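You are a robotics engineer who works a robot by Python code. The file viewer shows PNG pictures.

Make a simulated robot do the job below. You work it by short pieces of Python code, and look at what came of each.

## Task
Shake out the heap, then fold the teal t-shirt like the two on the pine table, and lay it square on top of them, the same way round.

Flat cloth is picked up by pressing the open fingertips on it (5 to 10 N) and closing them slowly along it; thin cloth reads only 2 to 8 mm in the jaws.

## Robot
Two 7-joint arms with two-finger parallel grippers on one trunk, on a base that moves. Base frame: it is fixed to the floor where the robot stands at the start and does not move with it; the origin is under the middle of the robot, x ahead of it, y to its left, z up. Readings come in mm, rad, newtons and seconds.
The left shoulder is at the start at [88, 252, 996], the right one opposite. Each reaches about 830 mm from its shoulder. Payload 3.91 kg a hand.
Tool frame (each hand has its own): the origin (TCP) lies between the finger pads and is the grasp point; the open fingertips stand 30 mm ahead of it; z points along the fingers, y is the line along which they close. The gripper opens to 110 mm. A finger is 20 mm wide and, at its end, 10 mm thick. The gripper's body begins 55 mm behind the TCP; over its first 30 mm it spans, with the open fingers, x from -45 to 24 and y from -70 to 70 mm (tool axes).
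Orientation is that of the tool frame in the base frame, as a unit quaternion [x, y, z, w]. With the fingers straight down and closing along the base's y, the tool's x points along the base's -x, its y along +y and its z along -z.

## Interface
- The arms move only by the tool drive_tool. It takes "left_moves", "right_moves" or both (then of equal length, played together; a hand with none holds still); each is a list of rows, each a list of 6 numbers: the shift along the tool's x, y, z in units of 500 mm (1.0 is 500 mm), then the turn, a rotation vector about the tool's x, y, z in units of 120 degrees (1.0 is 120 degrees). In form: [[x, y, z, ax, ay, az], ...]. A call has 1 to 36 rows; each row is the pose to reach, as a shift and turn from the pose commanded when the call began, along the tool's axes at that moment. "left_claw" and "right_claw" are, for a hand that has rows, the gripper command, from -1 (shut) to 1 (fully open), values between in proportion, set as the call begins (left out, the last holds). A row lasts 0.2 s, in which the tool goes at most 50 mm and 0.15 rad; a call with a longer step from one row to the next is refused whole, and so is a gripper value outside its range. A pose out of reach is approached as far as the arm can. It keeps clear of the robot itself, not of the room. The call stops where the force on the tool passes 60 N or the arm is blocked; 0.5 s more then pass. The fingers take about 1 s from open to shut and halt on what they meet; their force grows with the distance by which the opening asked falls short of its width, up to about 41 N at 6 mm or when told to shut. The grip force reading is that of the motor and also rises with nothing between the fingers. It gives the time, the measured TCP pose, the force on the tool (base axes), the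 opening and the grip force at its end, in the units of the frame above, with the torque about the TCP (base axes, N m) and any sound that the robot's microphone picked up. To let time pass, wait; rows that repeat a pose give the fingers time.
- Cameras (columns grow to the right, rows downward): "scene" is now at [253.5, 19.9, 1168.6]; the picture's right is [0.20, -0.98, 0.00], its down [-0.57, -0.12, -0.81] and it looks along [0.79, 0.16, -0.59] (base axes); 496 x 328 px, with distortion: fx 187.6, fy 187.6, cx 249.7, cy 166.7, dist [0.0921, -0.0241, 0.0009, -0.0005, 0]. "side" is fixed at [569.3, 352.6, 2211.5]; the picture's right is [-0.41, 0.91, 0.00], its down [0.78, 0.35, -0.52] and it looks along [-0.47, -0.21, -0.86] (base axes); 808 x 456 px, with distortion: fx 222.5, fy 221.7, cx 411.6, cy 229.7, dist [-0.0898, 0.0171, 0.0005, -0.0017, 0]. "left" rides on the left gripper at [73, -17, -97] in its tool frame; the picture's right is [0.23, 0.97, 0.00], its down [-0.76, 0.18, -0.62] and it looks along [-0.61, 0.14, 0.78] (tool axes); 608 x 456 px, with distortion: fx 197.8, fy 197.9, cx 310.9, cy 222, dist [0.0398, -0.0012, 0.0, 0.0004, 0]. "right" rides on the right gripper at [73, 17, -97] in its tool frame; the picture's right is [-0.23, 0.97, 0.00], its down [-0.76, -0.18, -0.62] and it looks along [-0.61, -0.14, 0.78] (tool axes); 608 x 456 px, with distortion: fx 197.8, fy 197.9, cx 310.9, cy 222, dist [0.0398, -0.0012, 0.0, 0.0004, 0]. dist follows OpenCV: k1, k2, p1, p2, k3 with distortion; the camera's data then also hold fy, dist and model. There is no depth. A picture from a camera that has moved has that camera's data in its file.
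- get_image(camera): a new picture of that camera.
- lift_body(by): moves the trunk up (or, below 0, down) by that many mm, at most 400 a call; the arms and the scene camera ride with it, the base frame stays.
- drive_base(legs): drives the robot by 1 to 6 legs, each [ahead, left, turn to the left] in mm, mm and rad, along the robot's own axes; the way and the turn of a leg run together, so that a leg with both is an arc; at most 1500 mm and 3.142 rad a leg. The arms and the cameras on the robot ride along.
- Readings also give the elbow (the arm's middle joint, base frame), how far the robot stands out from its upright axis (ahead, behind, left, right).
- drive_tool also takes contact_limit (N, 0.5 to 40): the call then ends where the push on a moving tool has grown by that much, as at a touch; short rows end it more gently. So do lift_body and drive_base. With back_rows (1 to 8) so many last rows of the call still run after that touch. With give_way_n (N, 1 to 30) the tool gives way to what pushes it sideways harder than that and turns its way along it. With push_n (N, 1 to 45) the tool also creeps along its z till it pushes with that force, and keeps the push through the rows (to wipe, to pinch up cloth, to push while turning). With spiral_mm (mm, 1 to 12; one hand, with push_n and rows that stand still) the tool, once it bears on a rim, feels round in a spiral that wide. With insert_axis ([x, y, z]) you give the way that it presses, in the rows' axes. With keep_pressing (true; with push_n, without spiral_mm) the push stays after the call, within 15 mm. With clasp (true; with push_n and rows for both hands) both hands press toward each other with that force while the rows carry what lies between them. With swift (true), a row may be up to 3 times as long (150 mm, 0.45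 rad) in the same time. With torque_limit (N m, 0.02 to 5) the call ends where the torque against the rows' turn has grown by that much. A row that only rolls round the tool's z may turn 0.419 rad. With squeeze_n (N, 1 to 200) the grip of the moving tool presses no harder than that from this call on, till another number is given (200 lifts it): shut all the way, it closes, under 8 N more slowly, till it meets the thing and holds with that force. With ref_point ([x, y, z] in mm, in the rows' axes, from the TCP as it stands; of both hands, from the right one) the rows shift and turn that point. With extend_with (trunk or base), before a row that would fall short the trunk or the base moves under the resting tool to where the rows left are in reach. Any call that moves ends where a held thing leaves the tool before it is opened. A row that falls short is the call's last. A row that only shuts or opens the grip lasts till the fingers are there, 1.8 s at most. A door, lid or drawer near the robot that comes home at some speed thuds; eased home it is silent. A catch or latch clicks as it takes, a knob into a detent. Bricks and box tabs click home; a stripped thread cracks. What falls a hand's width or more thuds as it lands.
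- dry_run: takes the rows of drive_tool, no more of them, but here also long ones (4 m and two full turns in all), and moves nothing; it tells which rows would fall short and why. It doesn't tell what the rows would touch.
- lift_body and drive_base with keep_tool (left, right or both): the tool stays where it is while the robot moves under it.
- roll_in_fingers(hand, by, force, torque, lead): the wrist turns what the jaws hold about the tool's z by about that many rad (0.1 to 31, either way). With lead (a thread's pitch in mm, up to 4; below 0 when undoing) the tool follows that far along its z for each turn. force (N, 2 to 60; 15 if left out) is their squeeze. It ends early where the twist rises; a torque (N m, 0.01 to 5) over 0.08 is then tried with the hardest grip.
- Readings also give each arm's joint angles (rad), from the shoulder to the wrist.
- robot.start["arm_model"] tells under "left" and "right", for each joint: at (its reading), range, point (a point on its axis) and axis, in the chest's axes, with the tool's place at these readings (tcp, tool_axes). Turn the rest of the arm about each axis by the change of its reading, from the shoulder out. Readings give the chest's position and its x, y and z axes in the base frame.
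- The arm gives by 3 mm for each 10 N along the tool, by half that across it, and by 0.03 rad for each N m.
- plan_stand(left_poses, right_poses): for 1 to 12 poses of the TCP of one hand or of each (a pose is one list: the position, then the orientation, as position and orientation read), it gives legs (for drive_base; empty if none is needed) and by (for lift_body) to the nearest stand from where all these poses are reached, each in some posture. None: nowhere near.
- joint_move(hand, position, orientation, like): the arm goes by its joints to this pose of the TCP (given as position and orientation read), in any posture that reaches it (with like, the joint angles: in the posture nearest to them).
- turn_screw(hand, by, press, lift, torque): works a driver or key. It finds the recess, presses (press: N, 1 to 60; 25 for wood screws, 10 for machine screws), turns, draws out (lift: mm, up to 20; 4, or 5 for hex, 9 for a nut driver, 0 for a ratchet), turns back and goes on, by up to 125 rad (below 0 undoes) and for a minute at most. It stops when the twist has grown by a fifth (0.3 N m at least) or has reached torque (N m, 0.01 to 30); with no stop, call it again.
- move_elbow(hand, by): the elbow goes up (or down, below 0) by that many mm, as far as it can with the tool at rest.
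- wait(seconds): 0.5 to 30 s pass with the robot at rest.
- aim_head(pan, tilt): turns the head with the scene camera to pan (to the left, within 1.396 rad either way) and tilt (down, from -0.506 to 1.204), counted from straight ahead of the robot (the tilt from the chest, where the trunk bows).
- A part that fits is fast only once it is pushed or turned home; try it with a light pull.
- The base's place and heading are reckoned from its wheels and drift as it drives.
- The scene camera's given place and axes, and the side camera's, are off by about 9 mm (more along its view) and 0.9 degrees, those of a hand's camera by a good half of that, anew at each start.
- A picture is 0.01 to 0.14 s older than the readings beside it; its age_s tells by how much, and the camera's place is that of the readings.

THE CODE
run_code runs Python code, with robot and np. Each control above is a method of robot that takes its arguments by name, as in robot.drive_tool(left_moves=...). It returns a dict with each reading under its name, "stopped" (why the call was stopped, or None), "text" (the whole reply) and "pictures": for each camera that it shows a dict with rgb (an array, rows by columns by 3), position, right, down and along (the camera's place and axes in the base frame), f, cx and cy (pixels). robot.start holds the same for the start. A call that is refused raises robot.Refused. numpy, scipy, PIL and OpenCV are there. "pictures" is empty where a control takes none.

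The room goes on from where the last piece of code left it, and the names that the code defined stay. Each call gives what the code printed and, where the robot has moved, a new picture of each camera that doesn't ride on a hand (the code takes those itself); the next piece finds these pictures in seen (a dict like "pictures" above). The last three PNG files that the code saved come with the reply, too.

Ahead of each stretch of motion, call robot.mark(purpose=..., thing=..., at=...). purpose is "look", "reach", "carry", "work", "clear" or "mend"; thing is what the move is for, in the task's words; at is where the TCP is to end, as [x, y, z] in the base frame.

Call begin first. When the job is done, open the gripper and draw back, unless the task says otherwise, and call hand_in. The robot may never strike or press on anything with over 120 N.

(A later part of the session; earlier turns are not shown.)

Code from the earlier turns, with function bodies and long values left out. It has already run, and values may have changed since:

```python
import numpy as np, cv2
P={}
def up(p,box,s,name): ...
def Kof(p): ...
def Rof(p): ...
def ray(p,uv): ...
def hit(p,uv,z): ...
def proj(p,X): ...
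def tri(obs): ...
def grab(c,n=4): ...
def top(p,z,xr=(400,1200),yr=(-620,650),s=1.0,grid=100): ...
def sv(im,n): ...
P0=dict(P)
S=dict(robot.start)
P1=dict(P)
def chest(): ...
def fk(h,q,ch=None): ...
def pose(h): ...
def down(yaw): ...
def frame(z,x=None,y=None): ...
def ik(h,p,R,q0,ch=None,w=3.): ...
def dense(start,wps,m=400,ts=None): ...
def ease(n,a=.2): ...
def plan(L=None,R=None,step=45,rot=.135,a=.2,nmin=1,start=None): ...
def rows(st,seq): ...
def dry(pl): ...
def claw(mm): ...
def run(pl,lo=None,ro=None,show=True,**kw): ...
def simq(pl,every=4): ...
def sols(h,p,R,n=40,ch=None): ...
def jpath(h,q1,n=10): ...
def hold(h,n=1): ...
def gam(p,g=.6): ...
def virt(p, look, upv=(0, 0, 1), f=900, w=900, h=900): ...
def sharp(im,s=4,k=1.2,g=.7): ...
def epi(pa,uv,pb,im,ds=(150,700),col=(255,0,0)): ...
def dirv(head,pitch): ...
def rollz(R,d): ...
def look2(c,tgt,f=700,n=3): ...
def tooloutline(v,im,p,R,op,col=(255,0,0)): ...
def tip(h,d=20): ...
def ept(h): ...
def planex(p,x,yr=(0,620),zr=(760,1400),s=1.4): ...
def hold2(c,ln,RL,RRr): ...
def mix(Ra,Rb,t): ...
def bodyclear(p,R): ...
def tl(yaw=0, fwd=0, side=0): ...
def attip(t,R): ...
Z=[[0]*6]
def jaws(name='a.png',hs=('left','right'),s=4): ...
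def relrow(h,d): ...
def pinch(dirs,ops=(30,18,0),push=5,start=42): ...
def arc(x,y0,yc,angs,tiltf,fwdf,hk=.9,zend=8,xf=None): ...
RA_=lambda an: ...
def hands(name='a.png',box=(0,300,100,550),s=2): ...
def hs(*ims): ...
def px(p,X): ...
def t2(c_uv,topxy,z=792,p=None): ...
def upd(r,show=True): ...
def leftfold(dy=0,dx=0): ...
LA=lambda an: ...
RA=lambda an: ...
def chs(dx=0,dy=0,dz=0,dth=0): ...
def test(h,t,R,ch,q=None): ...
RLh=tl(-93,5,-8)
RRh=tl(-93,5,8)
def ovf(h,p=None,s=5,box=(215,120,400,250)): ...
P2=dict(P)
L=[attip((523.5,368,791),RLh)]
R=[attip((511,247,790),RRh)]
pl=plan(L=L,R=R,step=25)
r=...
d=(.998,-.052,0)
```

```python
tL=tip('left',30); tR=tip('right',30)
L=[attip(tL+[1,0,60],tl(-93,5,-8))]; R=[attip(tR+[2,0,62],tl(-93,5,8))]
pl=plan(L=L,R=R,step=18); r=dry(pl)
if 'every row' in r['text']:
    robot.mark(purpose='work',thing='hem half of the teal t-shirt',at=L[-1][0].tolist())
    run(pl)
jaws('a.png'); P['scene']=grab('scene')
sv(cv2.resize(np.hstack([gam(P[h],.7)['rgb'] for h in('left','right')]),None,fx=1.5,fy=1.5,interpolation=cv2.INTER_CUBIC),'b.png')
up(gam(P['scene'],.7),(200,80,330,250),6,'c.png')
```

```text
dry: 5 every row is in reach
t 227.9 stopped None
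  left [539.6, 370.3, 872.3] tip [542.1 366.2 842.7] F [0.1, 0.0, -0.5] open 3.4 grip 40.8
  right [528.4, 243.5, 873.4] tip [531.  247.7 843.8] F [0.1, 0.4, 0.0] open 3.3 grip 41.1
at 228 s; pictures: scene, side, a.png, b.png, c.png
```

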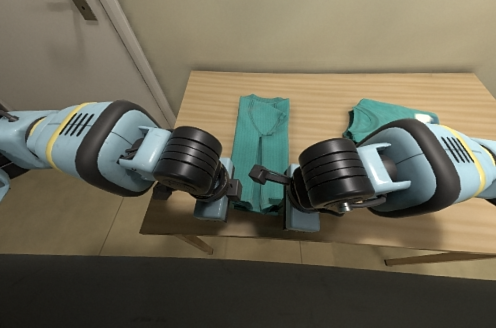

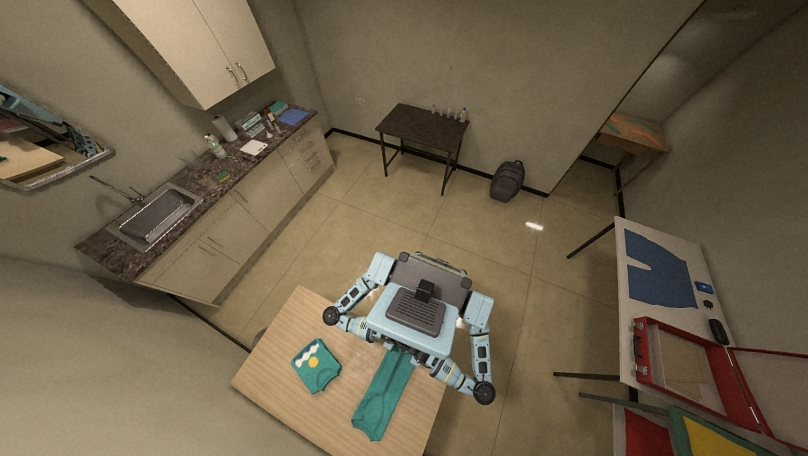

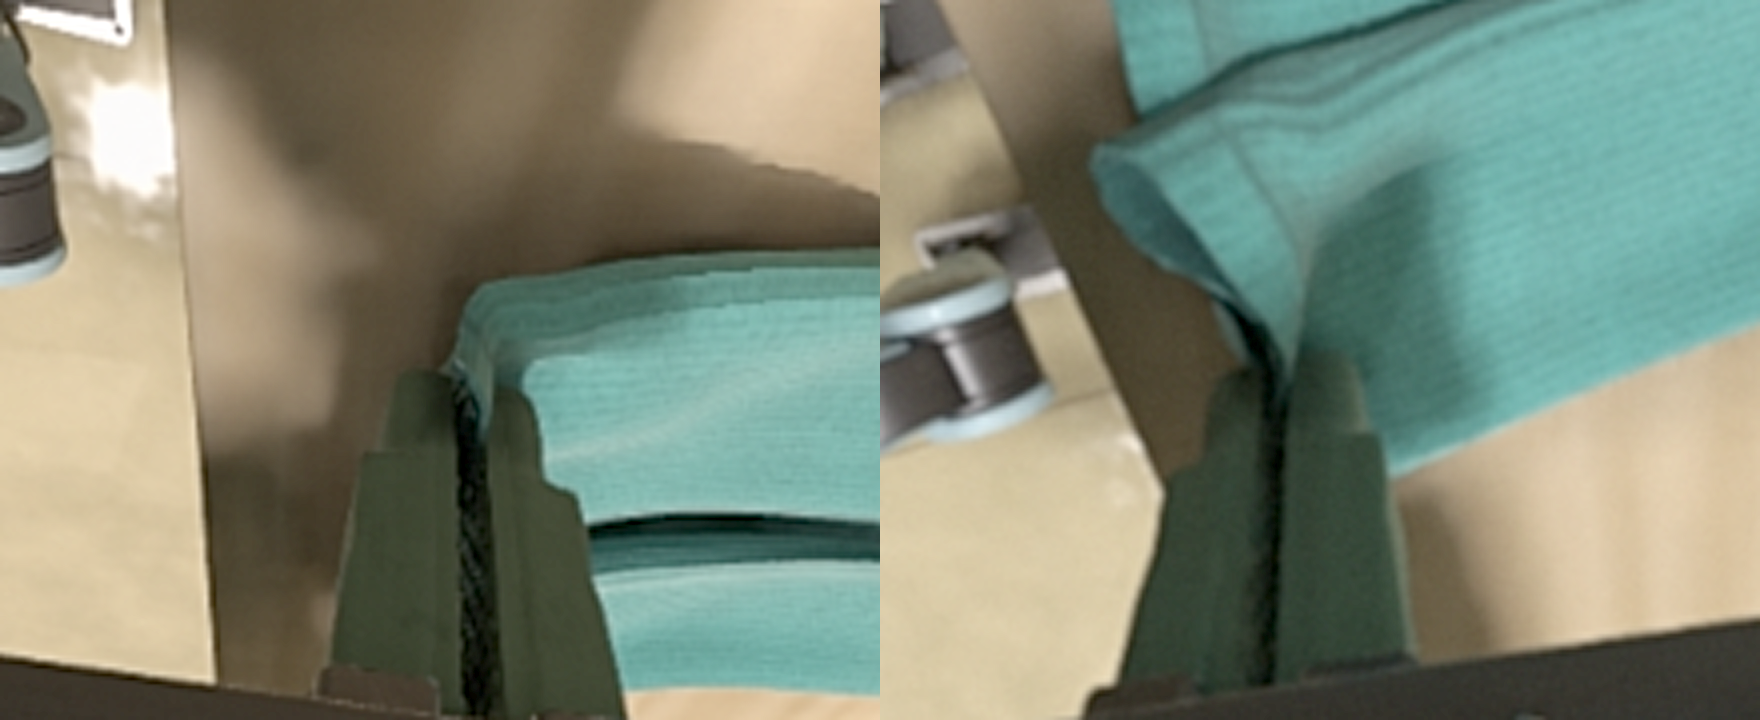

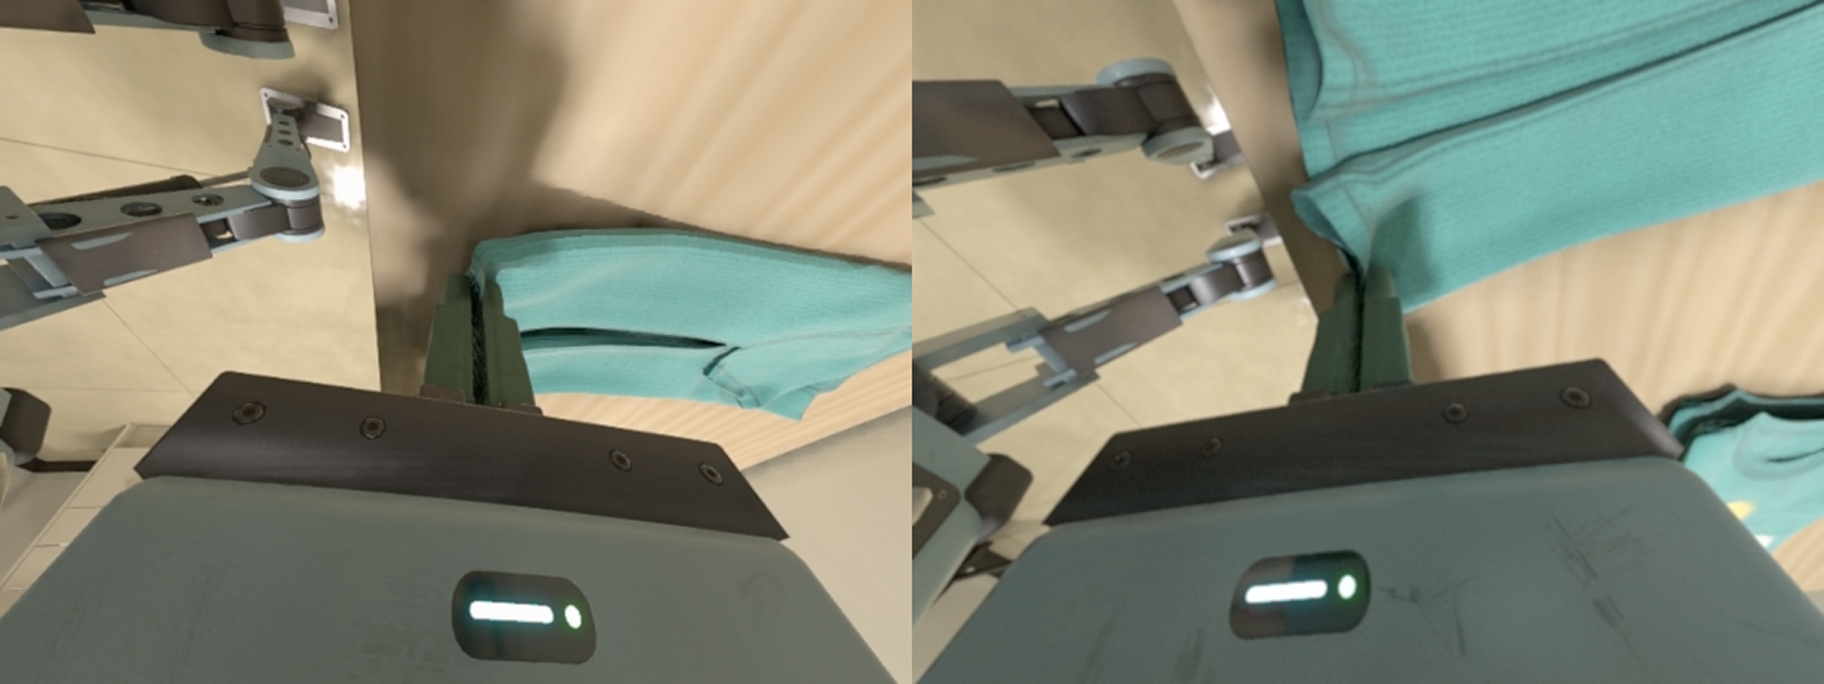

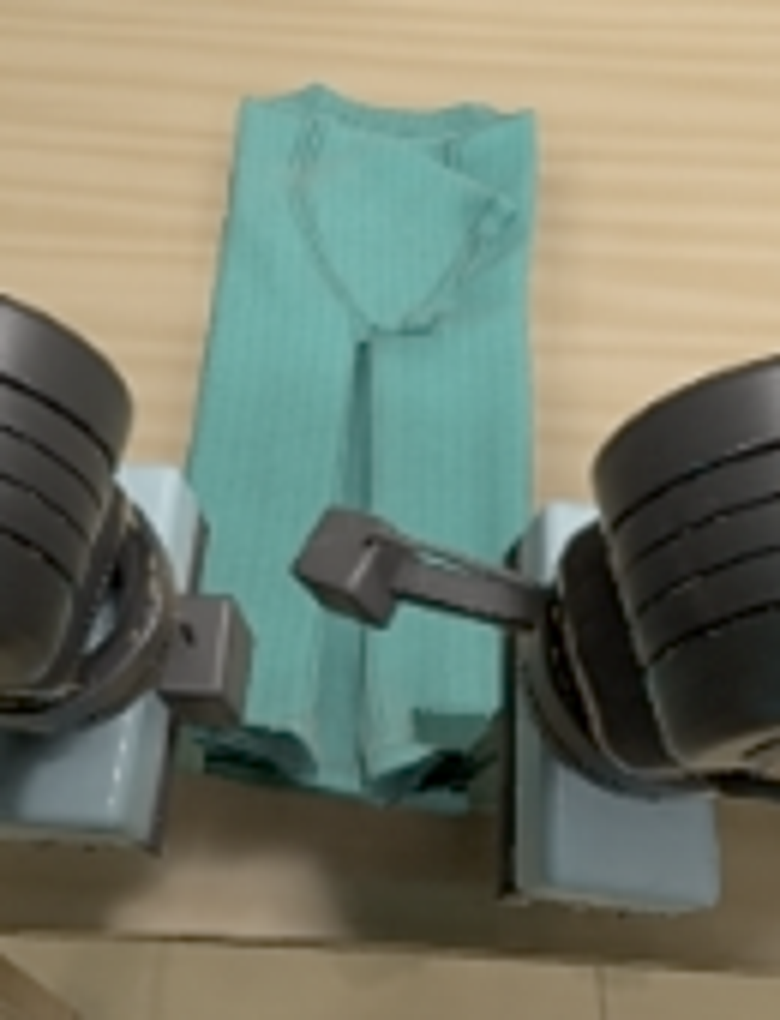

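```python
v=virt(P['scene'],(535,305,835),(1,0,0),f=2600,w=1000,h=600); im=sharp(v['rgb'],8,.8,.6)
for h in('left','right'):
    c,R_=pose(h)
    for pts in ([[10,-11,30],[-10,-11,30],[-10,-11,0],[10,-11,0]],):
        cv2.polylines(im,[proj(v,c+R_.apply(pts)).astype(np.int32)],True,(255,0,0),1)
sv(im,'a.png')
def hp(s,z,fwd,yaw=-93,lat=0):
    u=np.array([np.cos(np.radians(-2.8)),np.sin(np.radians(-2.8)),0]); n=np.array([-u[1],u[0],0])
    return attip(np.r_[(tL+u*s+n*lat)[:2],z],tl(yaw,fwd,-8)), attip(np.r_[(tR+u*(s+1)+n*lat)[:2],z],tl(yaw,fwd,8))
W=[hp(8,900,5),hp(30,955,4),hp(75,982,2)]
pl=plan(L=[w[0] for w in W],R=[w[1] for w in W],step=25); r=dry(pl); simq(pl,3)
```

```text
dry: 10 every row is in reach
left 0 [540. 370. 878.] [ 1.78  0.55 -1.51  2.34  1.23 -1.55  0.14] err 0.0 elbow [ 556.  702. 1042.]
left 3 [548. 369. 936.] [ 1.89  0.53 -1.4   2.33  1.41 -1.61  0.14] err 0.0 elbow [ 566.  699. 1076.]
left 6 [575. 368. 991.] [ 1.99  0.52 -1.3   2.21  1.58 -1.67  0.05] err 0.0 elbow [ 571.  695. 1107.]
left 9 [ 615.  366. 1012.] [ 2.02  0.49 -1.27  2.04  1.63 -1.69 -0.08] err 0.0 elbow [ 574.  688. 1117.]
right 0 [528. 243. 879.] [ 1.68  0.51 -1.42  2.36 -1.96  1.66  0.26] err 0.0 elbow [ 552.  -84. 1012.]
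right 3 [537. 243. 936.] [ 1.78  0.49 -1.31  2.35 -1.77  1.72  0.27] err 0.0 elbow [ 565.  -79. 1045.]
right 6 [564. 242. 991.] [ 1.88  0.47 -1.19  2.24 -1.6   1.77  0.2 ] err 0.0 elbow [ 573.  -76. 1079.]
right 9 [ 604.  240. 1012.] [ 1.92  0.47 -1.16  2.08 -1.55  1.79  0.07] err 0.0 elbow [ 575.  -74. 1090.]
at 228 s; pictures: scene, side, a.png
```

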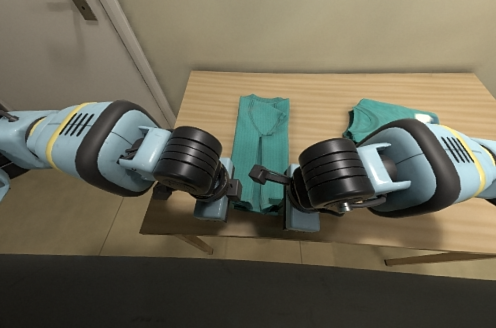

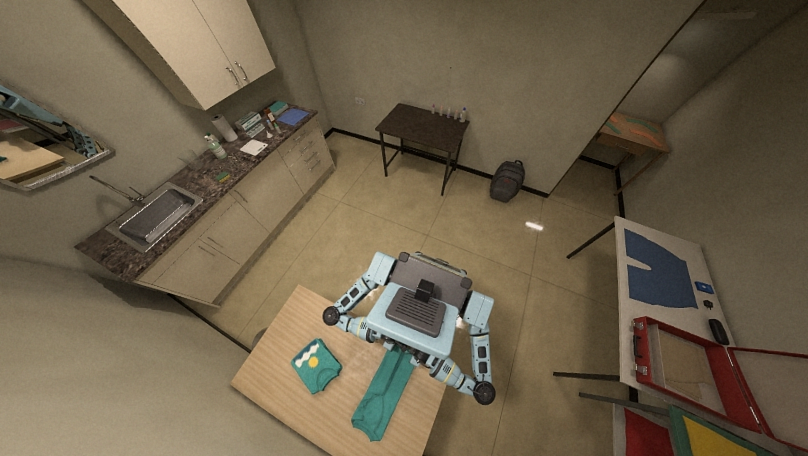

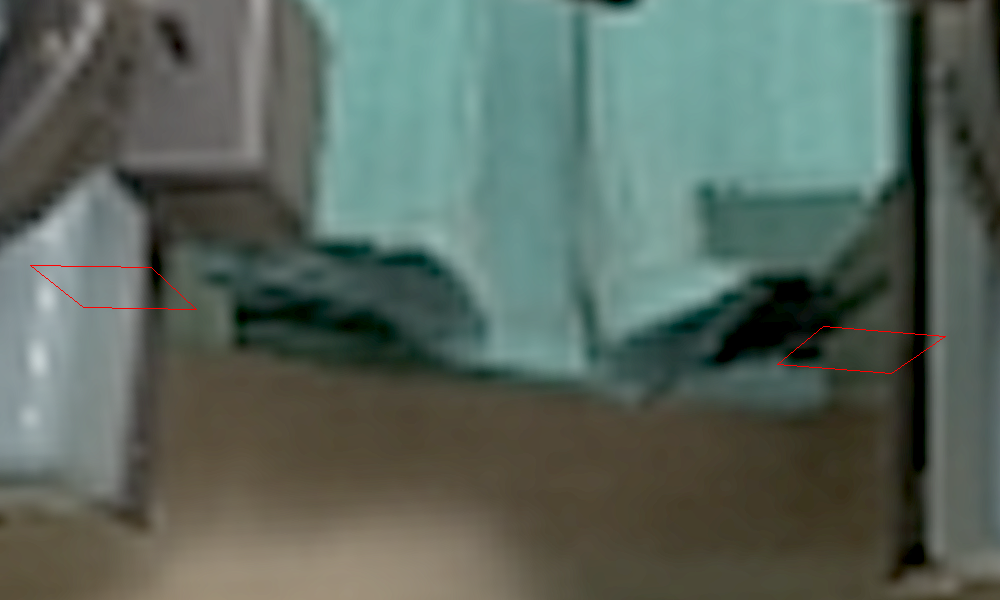

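```python
W=[hp(6,900,5),hp(24,952,4),hp(70,976,2)]
pl=plan(L=[w[0] for w in W],R=[w[1] for w in W],step=25); r=dry(pl)
if 'every row' in r['text']:
    robot.mark(purpose='work',thing='hem half of the teal t-shirt',at=(W[-1][0][0]+[120,-6,0]).tolist())
    r=run(pl)
    P3={c:grab(c,3) for c in('scene','left','right')}
    if not r['stopped']:
        r=upd(robot.drive_base(legs=[[118,-6,0]])); print(S['robot x, y, heading'],S['chest position'])
for c in ('scene','left','right','side'): P[c]=grab(c,4)
sv(cv2.resize(np.hstack([gam(P[h],.7)['rgb'] for h in('left','right')]),None,fx=1.5,fy=1.5,interpolation=cv2.INTER_CUBIC),'b.png')
sv(hs(*[top(P[c],788,(600,1020),(130,450),1.5,50) for c in('scene','left','right','side')]),'a.png')
```

```text
dry: 9 every row is in reach
t 230.3 stopped None
  left [610.1, 365.7, 1005.6] tip [611.2 361.6 975.9] F [-0.1, 0.0, -0.3] open 3.4 grip 41.6
  right [600.2, 239.4, 1005.5] tip [601.2 243.5 975.8] F [-0.3, 0.2, 0.1] open 3.2 grip 41.5
t 231.9 stopped None
  left [728.7, 359.6, 1005.0] tip [729.8 355.5 975.3] F [0.0, -0.3, -0.2] open 3.4 grip 40.9
  right [718.6, 233.5, 1004.5] tip [719.6 237.5 974.8] F [-0.2, 0.5, 0.1] open 3.2 grip 41.2
[318.0, 297.2, 0.002] [368.6, 297.4, 1130.2]
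at 232 s; pictures: scene, side, b.png, a.png
```

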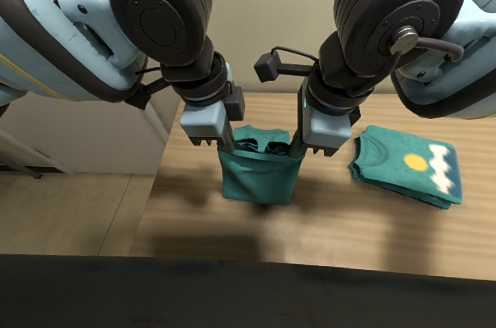

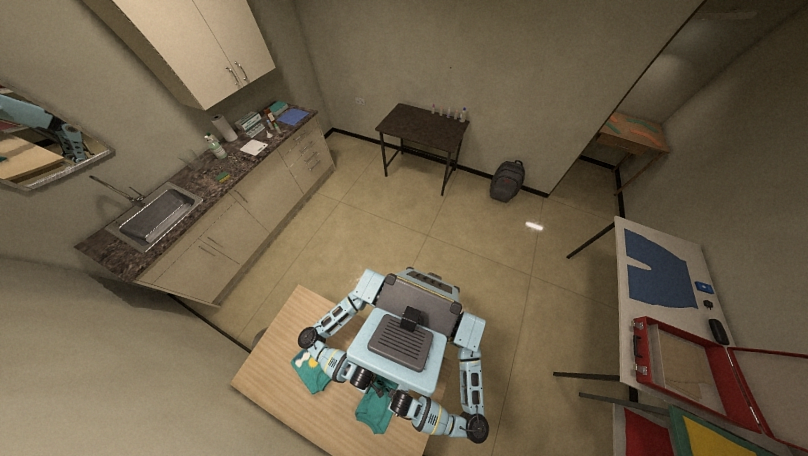

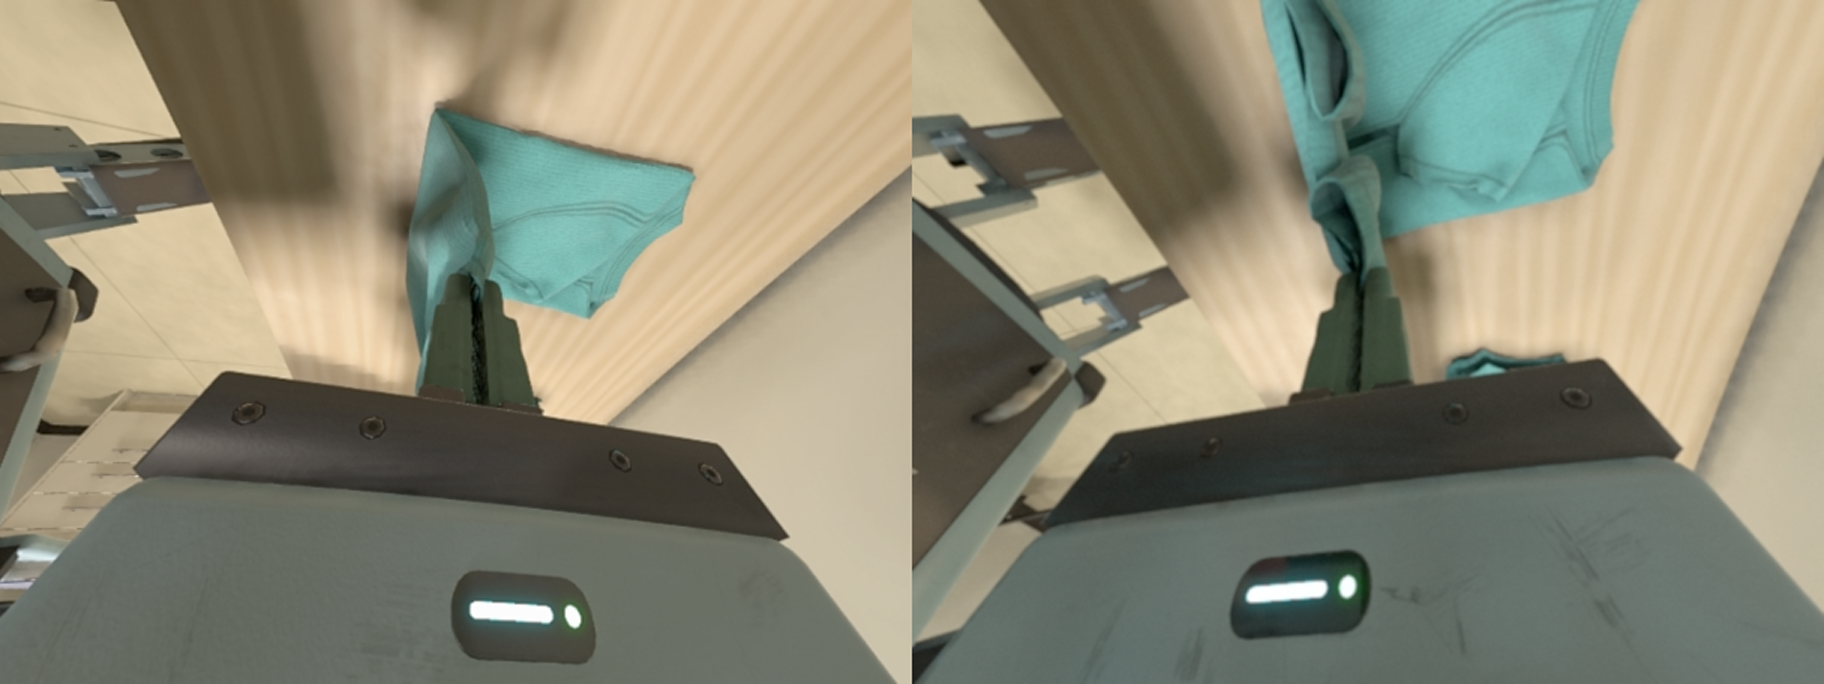

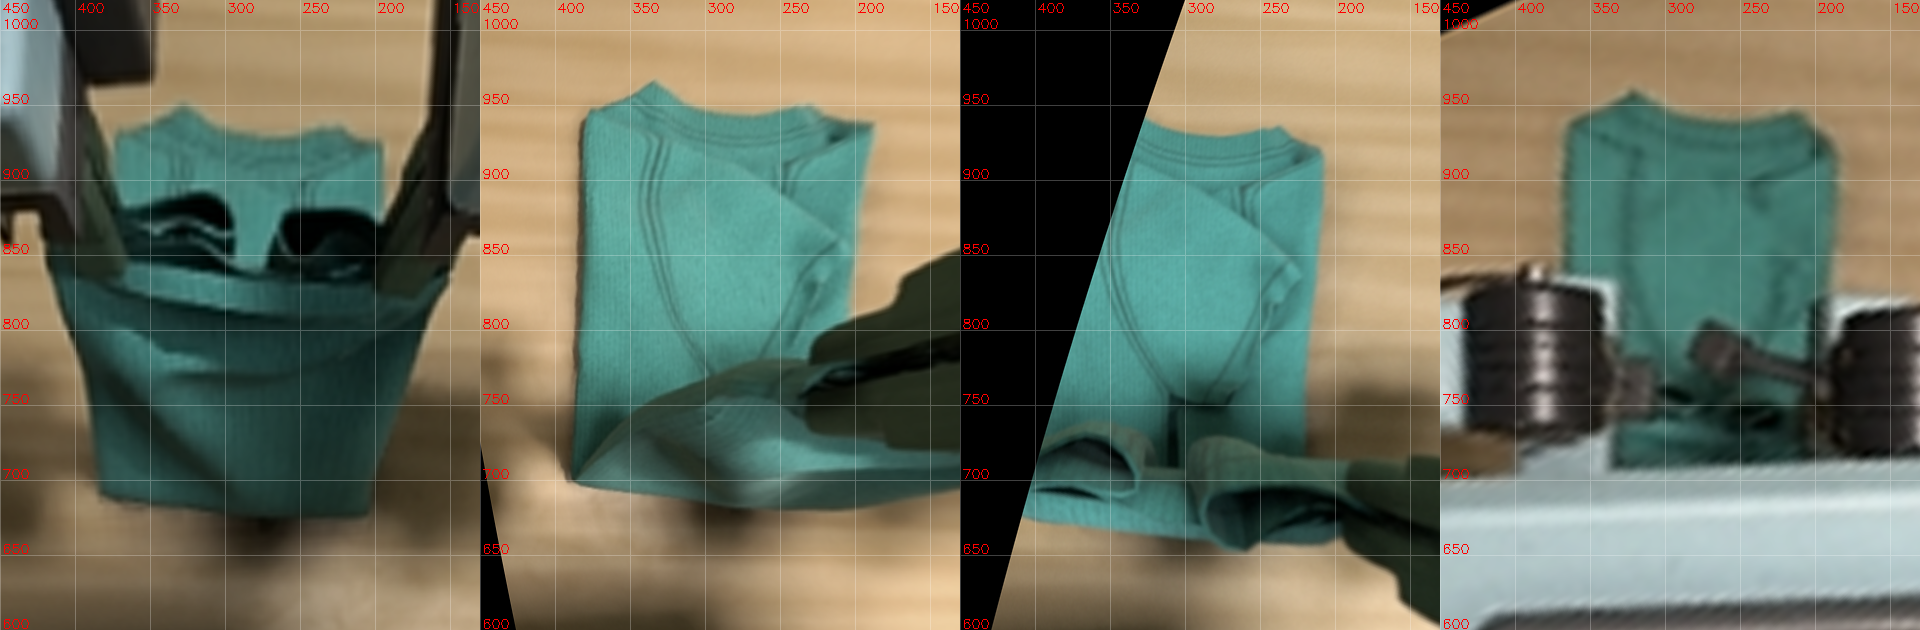

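```python
P4=dict(P); P4['scene']=grab('scene',10)
ims=[]
for p in (P4['scene'],P2['scene'],P1['scene'],P0['scene']):
    d=np.linalg.norm(np.array(p['position'])-[810,-100,800])
    v=virt(p,(810,-100,800),(0,0,1),f=2.6*d,w=900,h=600); ims.append(sharp(v['rgb'],7,1.0,.6))
sv(np.vstack([np.hstack(ims[:2]),np.hstack(ims[2:])]),'a.png')
ims=[]
for p in (P0['left'],P0['right'],P1['left'],P1['right']):
    d=np.linalg.norm(np.array(p['position'])-[810,-100,800]); print(p['position'])
    v=virt(p,(810,-100,800),(0,0,1),f=2.6*d,w=900,h=500); ims.append(sharp(v['rgb'],7,1.0,.6))
sv(np.vstack([np.hstack(ims[:2]),np.hstack(ims[2:])]),'b.png')
```

```text
[ 394.8  292.9 1124.5]
[ 351.8  -69.1 1186.1]
[ 643.2  557.9 1254.6]
[ 600.2  195.7 1316.1]
at 232 s; pictures: a.png, b.png
```

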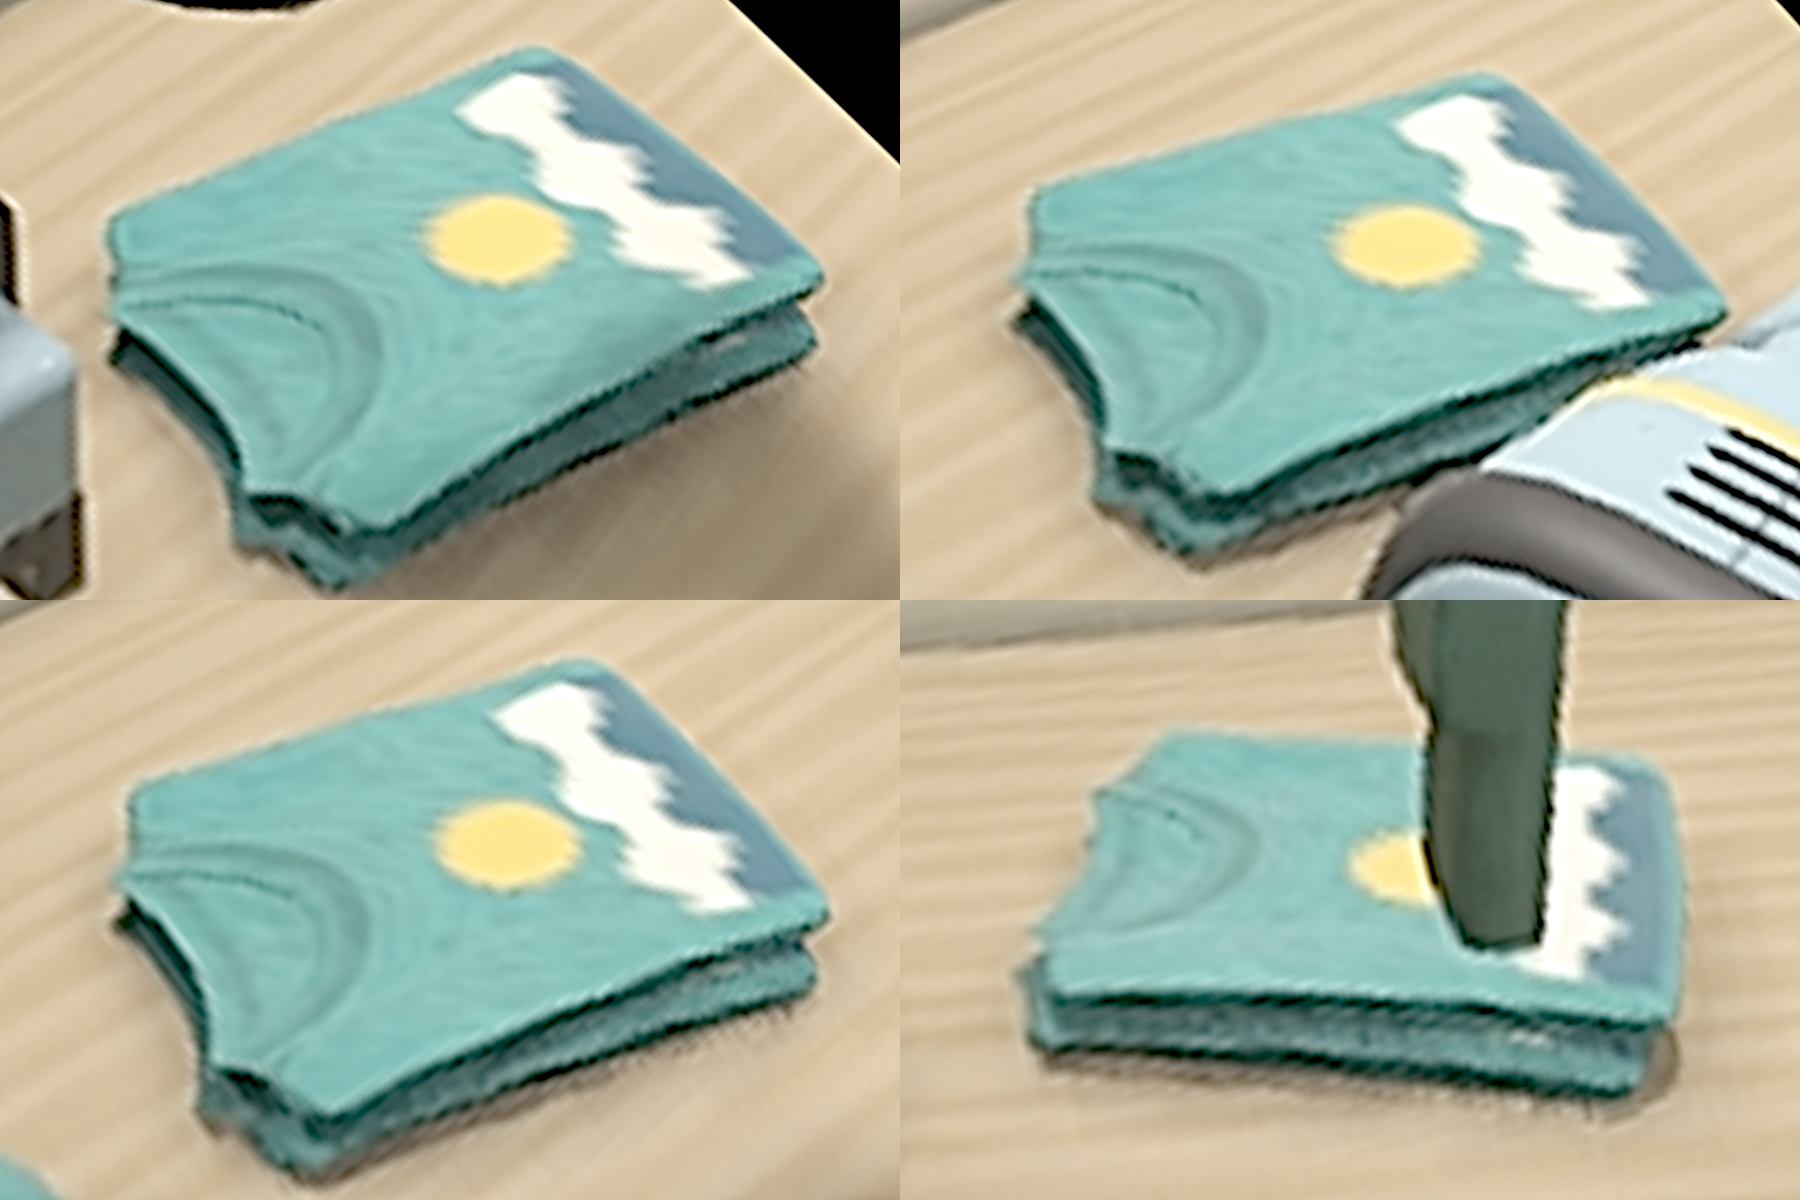

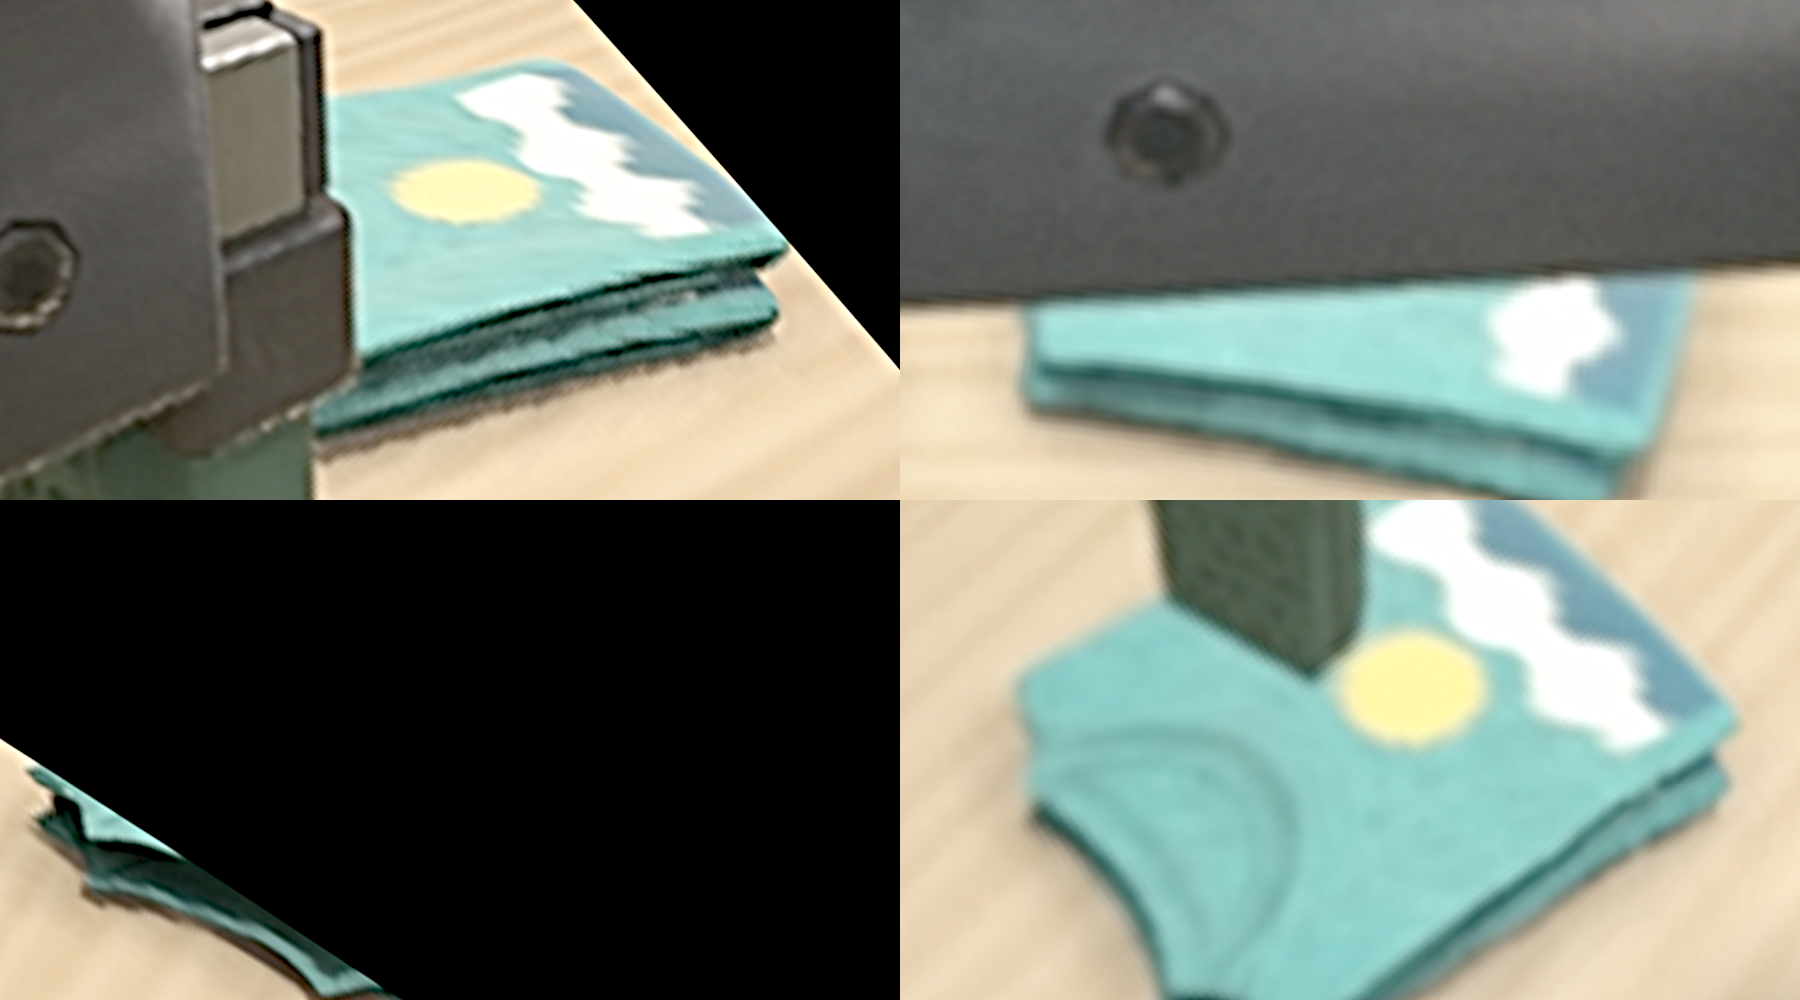

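```python
def vv(p,h=600):
    d=np.linalg.norm(np.array(p['position'])-[810,-100,800]); return virt(p,(810,-100,800),(0,0,1),f=2.6*d,w=900,h=h)
A,B,C_,D=[vv(p) for p in (P4['scene'],P2['scene'],P1['scene'],P0['scene'])]; E=vv(P0['left'],500); F_=vv(P1['right'],500); G=vv(P0['right'],500)
K={'near collar corner':[(A,(385,528)),(B,(337,495)),(C_,(335,515)),(D,(150,395)),(G,(135,362))],
'far collar corner':[(A,(112,215)),(B,(133,195)),(C_,(133,188)),(D,(270,133)),(F_,(118,185))],
'near fold corner':[(A,(825,278)),(B,(827,312)),(C_,(830,312)),(D,(770,425)),(E,(788,245)),(F_,(838,220)),(G,(745,448))],
'far fold corner':[(A,(555,48)),(B,(598,75)),(C_,(595,62)),(D,(765,165))],
'near tip':[(A,(245,492)),(B,(208,445)),(C_,(215,463)),(D,(135,335))],
'far tip':[(A,(110,315)),(B,(122,285)),(C_,(120,285)),(D,(195,195)),(F_,(128,285))],
'sun':[(A,(498,240)),(B,(506,246)),(C_,(507,245)),(E,(465,191)),(F_,(512,188))]}
KX={}
for k,o in K.items():
    KX[k],e=tri(o); print(k,KX[k],e)
print(np.linalg.norm(KX['near collar corner']-KX['near fold corner']),np.linalg.norm(KX['far collar corner']-KX['far fold corner']),np.linalg.norm(KX['near collar corner']-KX['far collar corner']),np.linalg.norm(KX['near fold corner']-KX['far fold corner']),np.linalg.norm(KX['near tip']-KX['far tip']))
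sv(hs(*[top(P[c],795,(820,1000),(160,420),3.2,20) for c in('left','right')]),'a.png')
```

```text
near collar corner [749.   14.  814.6] [2.9, 2.1, 1.8, 3.5, 5.8]
far collar corner [930.3 -44.  816.8] [2.9, 2.2, 1.8, 2.7, 5.1]
near fold corner [ 697.9 -186.5  810.2] [1.7, 0.5, 1.4, 1.1, 14.9, 6.4, 5.4]
far fold corner [ 864.1 -246.   813. ] [2.7, 2.1, 1.6, 1.1]
near tip [807.5  20.1 802.4] [1.2, 1.0, 1.2, 0.1]
far tip [898.3 -10.9 808.1] [3.3, 1.2, 0.5, 0.0, 3.4]
sun [ 798.2 -113.8  826.9] [0.3, 3.3, 3.3, 12.6, 6.8]
206.9560822976701 212.6049858305303 190.3642035677926 176.55177710802013 96.11519130709772
at 232 s; pictures: a.png
```

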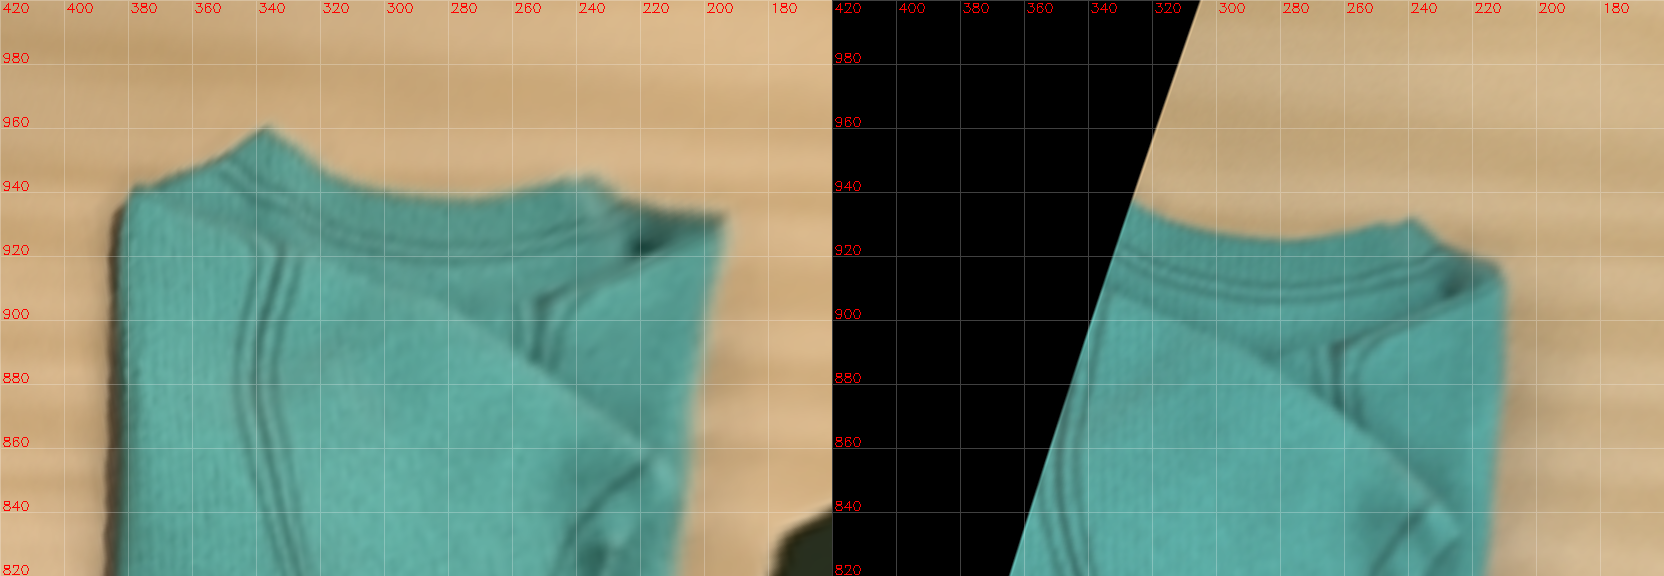

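```python
tL=tip('left',30); tR=tip('right',30)
def hq(x,z,fwd,dd,dy):
    return attip((x+dd/2,tL[1]+dy,z),tl(-92.5,fwd,-8)), attip((x-dd/2,tR[1]+dy,z),tl(-92.5,fwd,8))
W=[hq(772,978,0,8,-.5),hq(815,964,-2,7,-1),hq(857,931,-5,6,-1.3),hq(891,890,-8,5,-1.6),hq(910,845,-11,4,-1.8),hq(916,804,-12,4,-1.8)]
pl=plan(L=[w[0] for w in W],R=[w[1] for w in W],step=24,a=.25); r=dry(pl); simq(pl,6)
if 'every row' in r['text']:
    robot.mark(purpose='work',thing='hem half of the teal t-shirt',at=W[-1][0][0].tolist())
    r=run(pl)
for c in ('scene','left','right','side'): P[c]=grab(c,4)
sv(cv2.resize(np.hstack([gam(P[h],.7)['rgb'] for h in('left','right')]),None,fx=1.5,fy=1.5,interpolation=cv2.INTER_CUBIC),'b.png')
sv(hs(*[top(P[c],795,(660,1020),(150,430),1.7,50) for c in('scene','left','right','side')]),'a.png')
```

```text
dry: 17 every row is in reach
left 0 [ 731.  360. 1005.] [ 2.01  0.5  -1.28  2.05  1.62 -1.69 -0.07] err 0.0 elbow [ 693.  682. 1114.]
left 6 [834. 359. 985.] [ 1.99  0.4  -1.32  1.6   1.61 -1.69 -0.41] err 0.0 elbow [ 704.  652. 1105.]
left 12 [917. 358. 876.] [ 1.87  0.18 -1.39  0.98  1.57 -1.62 -0.81] err 0.0 elbow [ 714.  580. 1064.]
left 16 [924. 358. 833.] [ 1.82  0.12 -1.41  0.84  1.55 -1.57 -0.9 ] err 0.0 elbow [ 712.  561. 1045.]
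right 0 [ 721.  233. 1005.] [ 1.97  0.49 -1.23  2.09 -1.53  1.73  0.07] err 0.0 elbow [ 693.  -86. 1101.]
right 6 [827. 232. 985.] [ 1.95  0.41 -1.27  1.64 -1.56  1.72 -0.3 ] err 0.0 elbow [ 702.  -60. 1095.]
right 12 [913. 232. 876.] [ 1.85  0.2  -1.35  1.02 -1.61  1.64 -0.71] err 0.0 elbow [ 712.    7. 1057.]
right 16 [920. 232. 833.] [ 1.8   0.15 -1.37  0.89 -1.63  1.59 -0.8 ] err 0.0 elbow [ 709.   25. 1040.]
t 237.0 stopped None
  left [923.2, 359.0, 834.1] tip [917.1 354.8 805. ] F [0.3, -0.3, 0.3] open 3.4 grip 40.7
  right [918.8, 232.1, 833.3] tip [912.8 236.2 804.2] F [0.1, 0.2, 1.2] open 3.2 grip 40.8
at 239 s; pictures: scene, side, b.png, a.png
```

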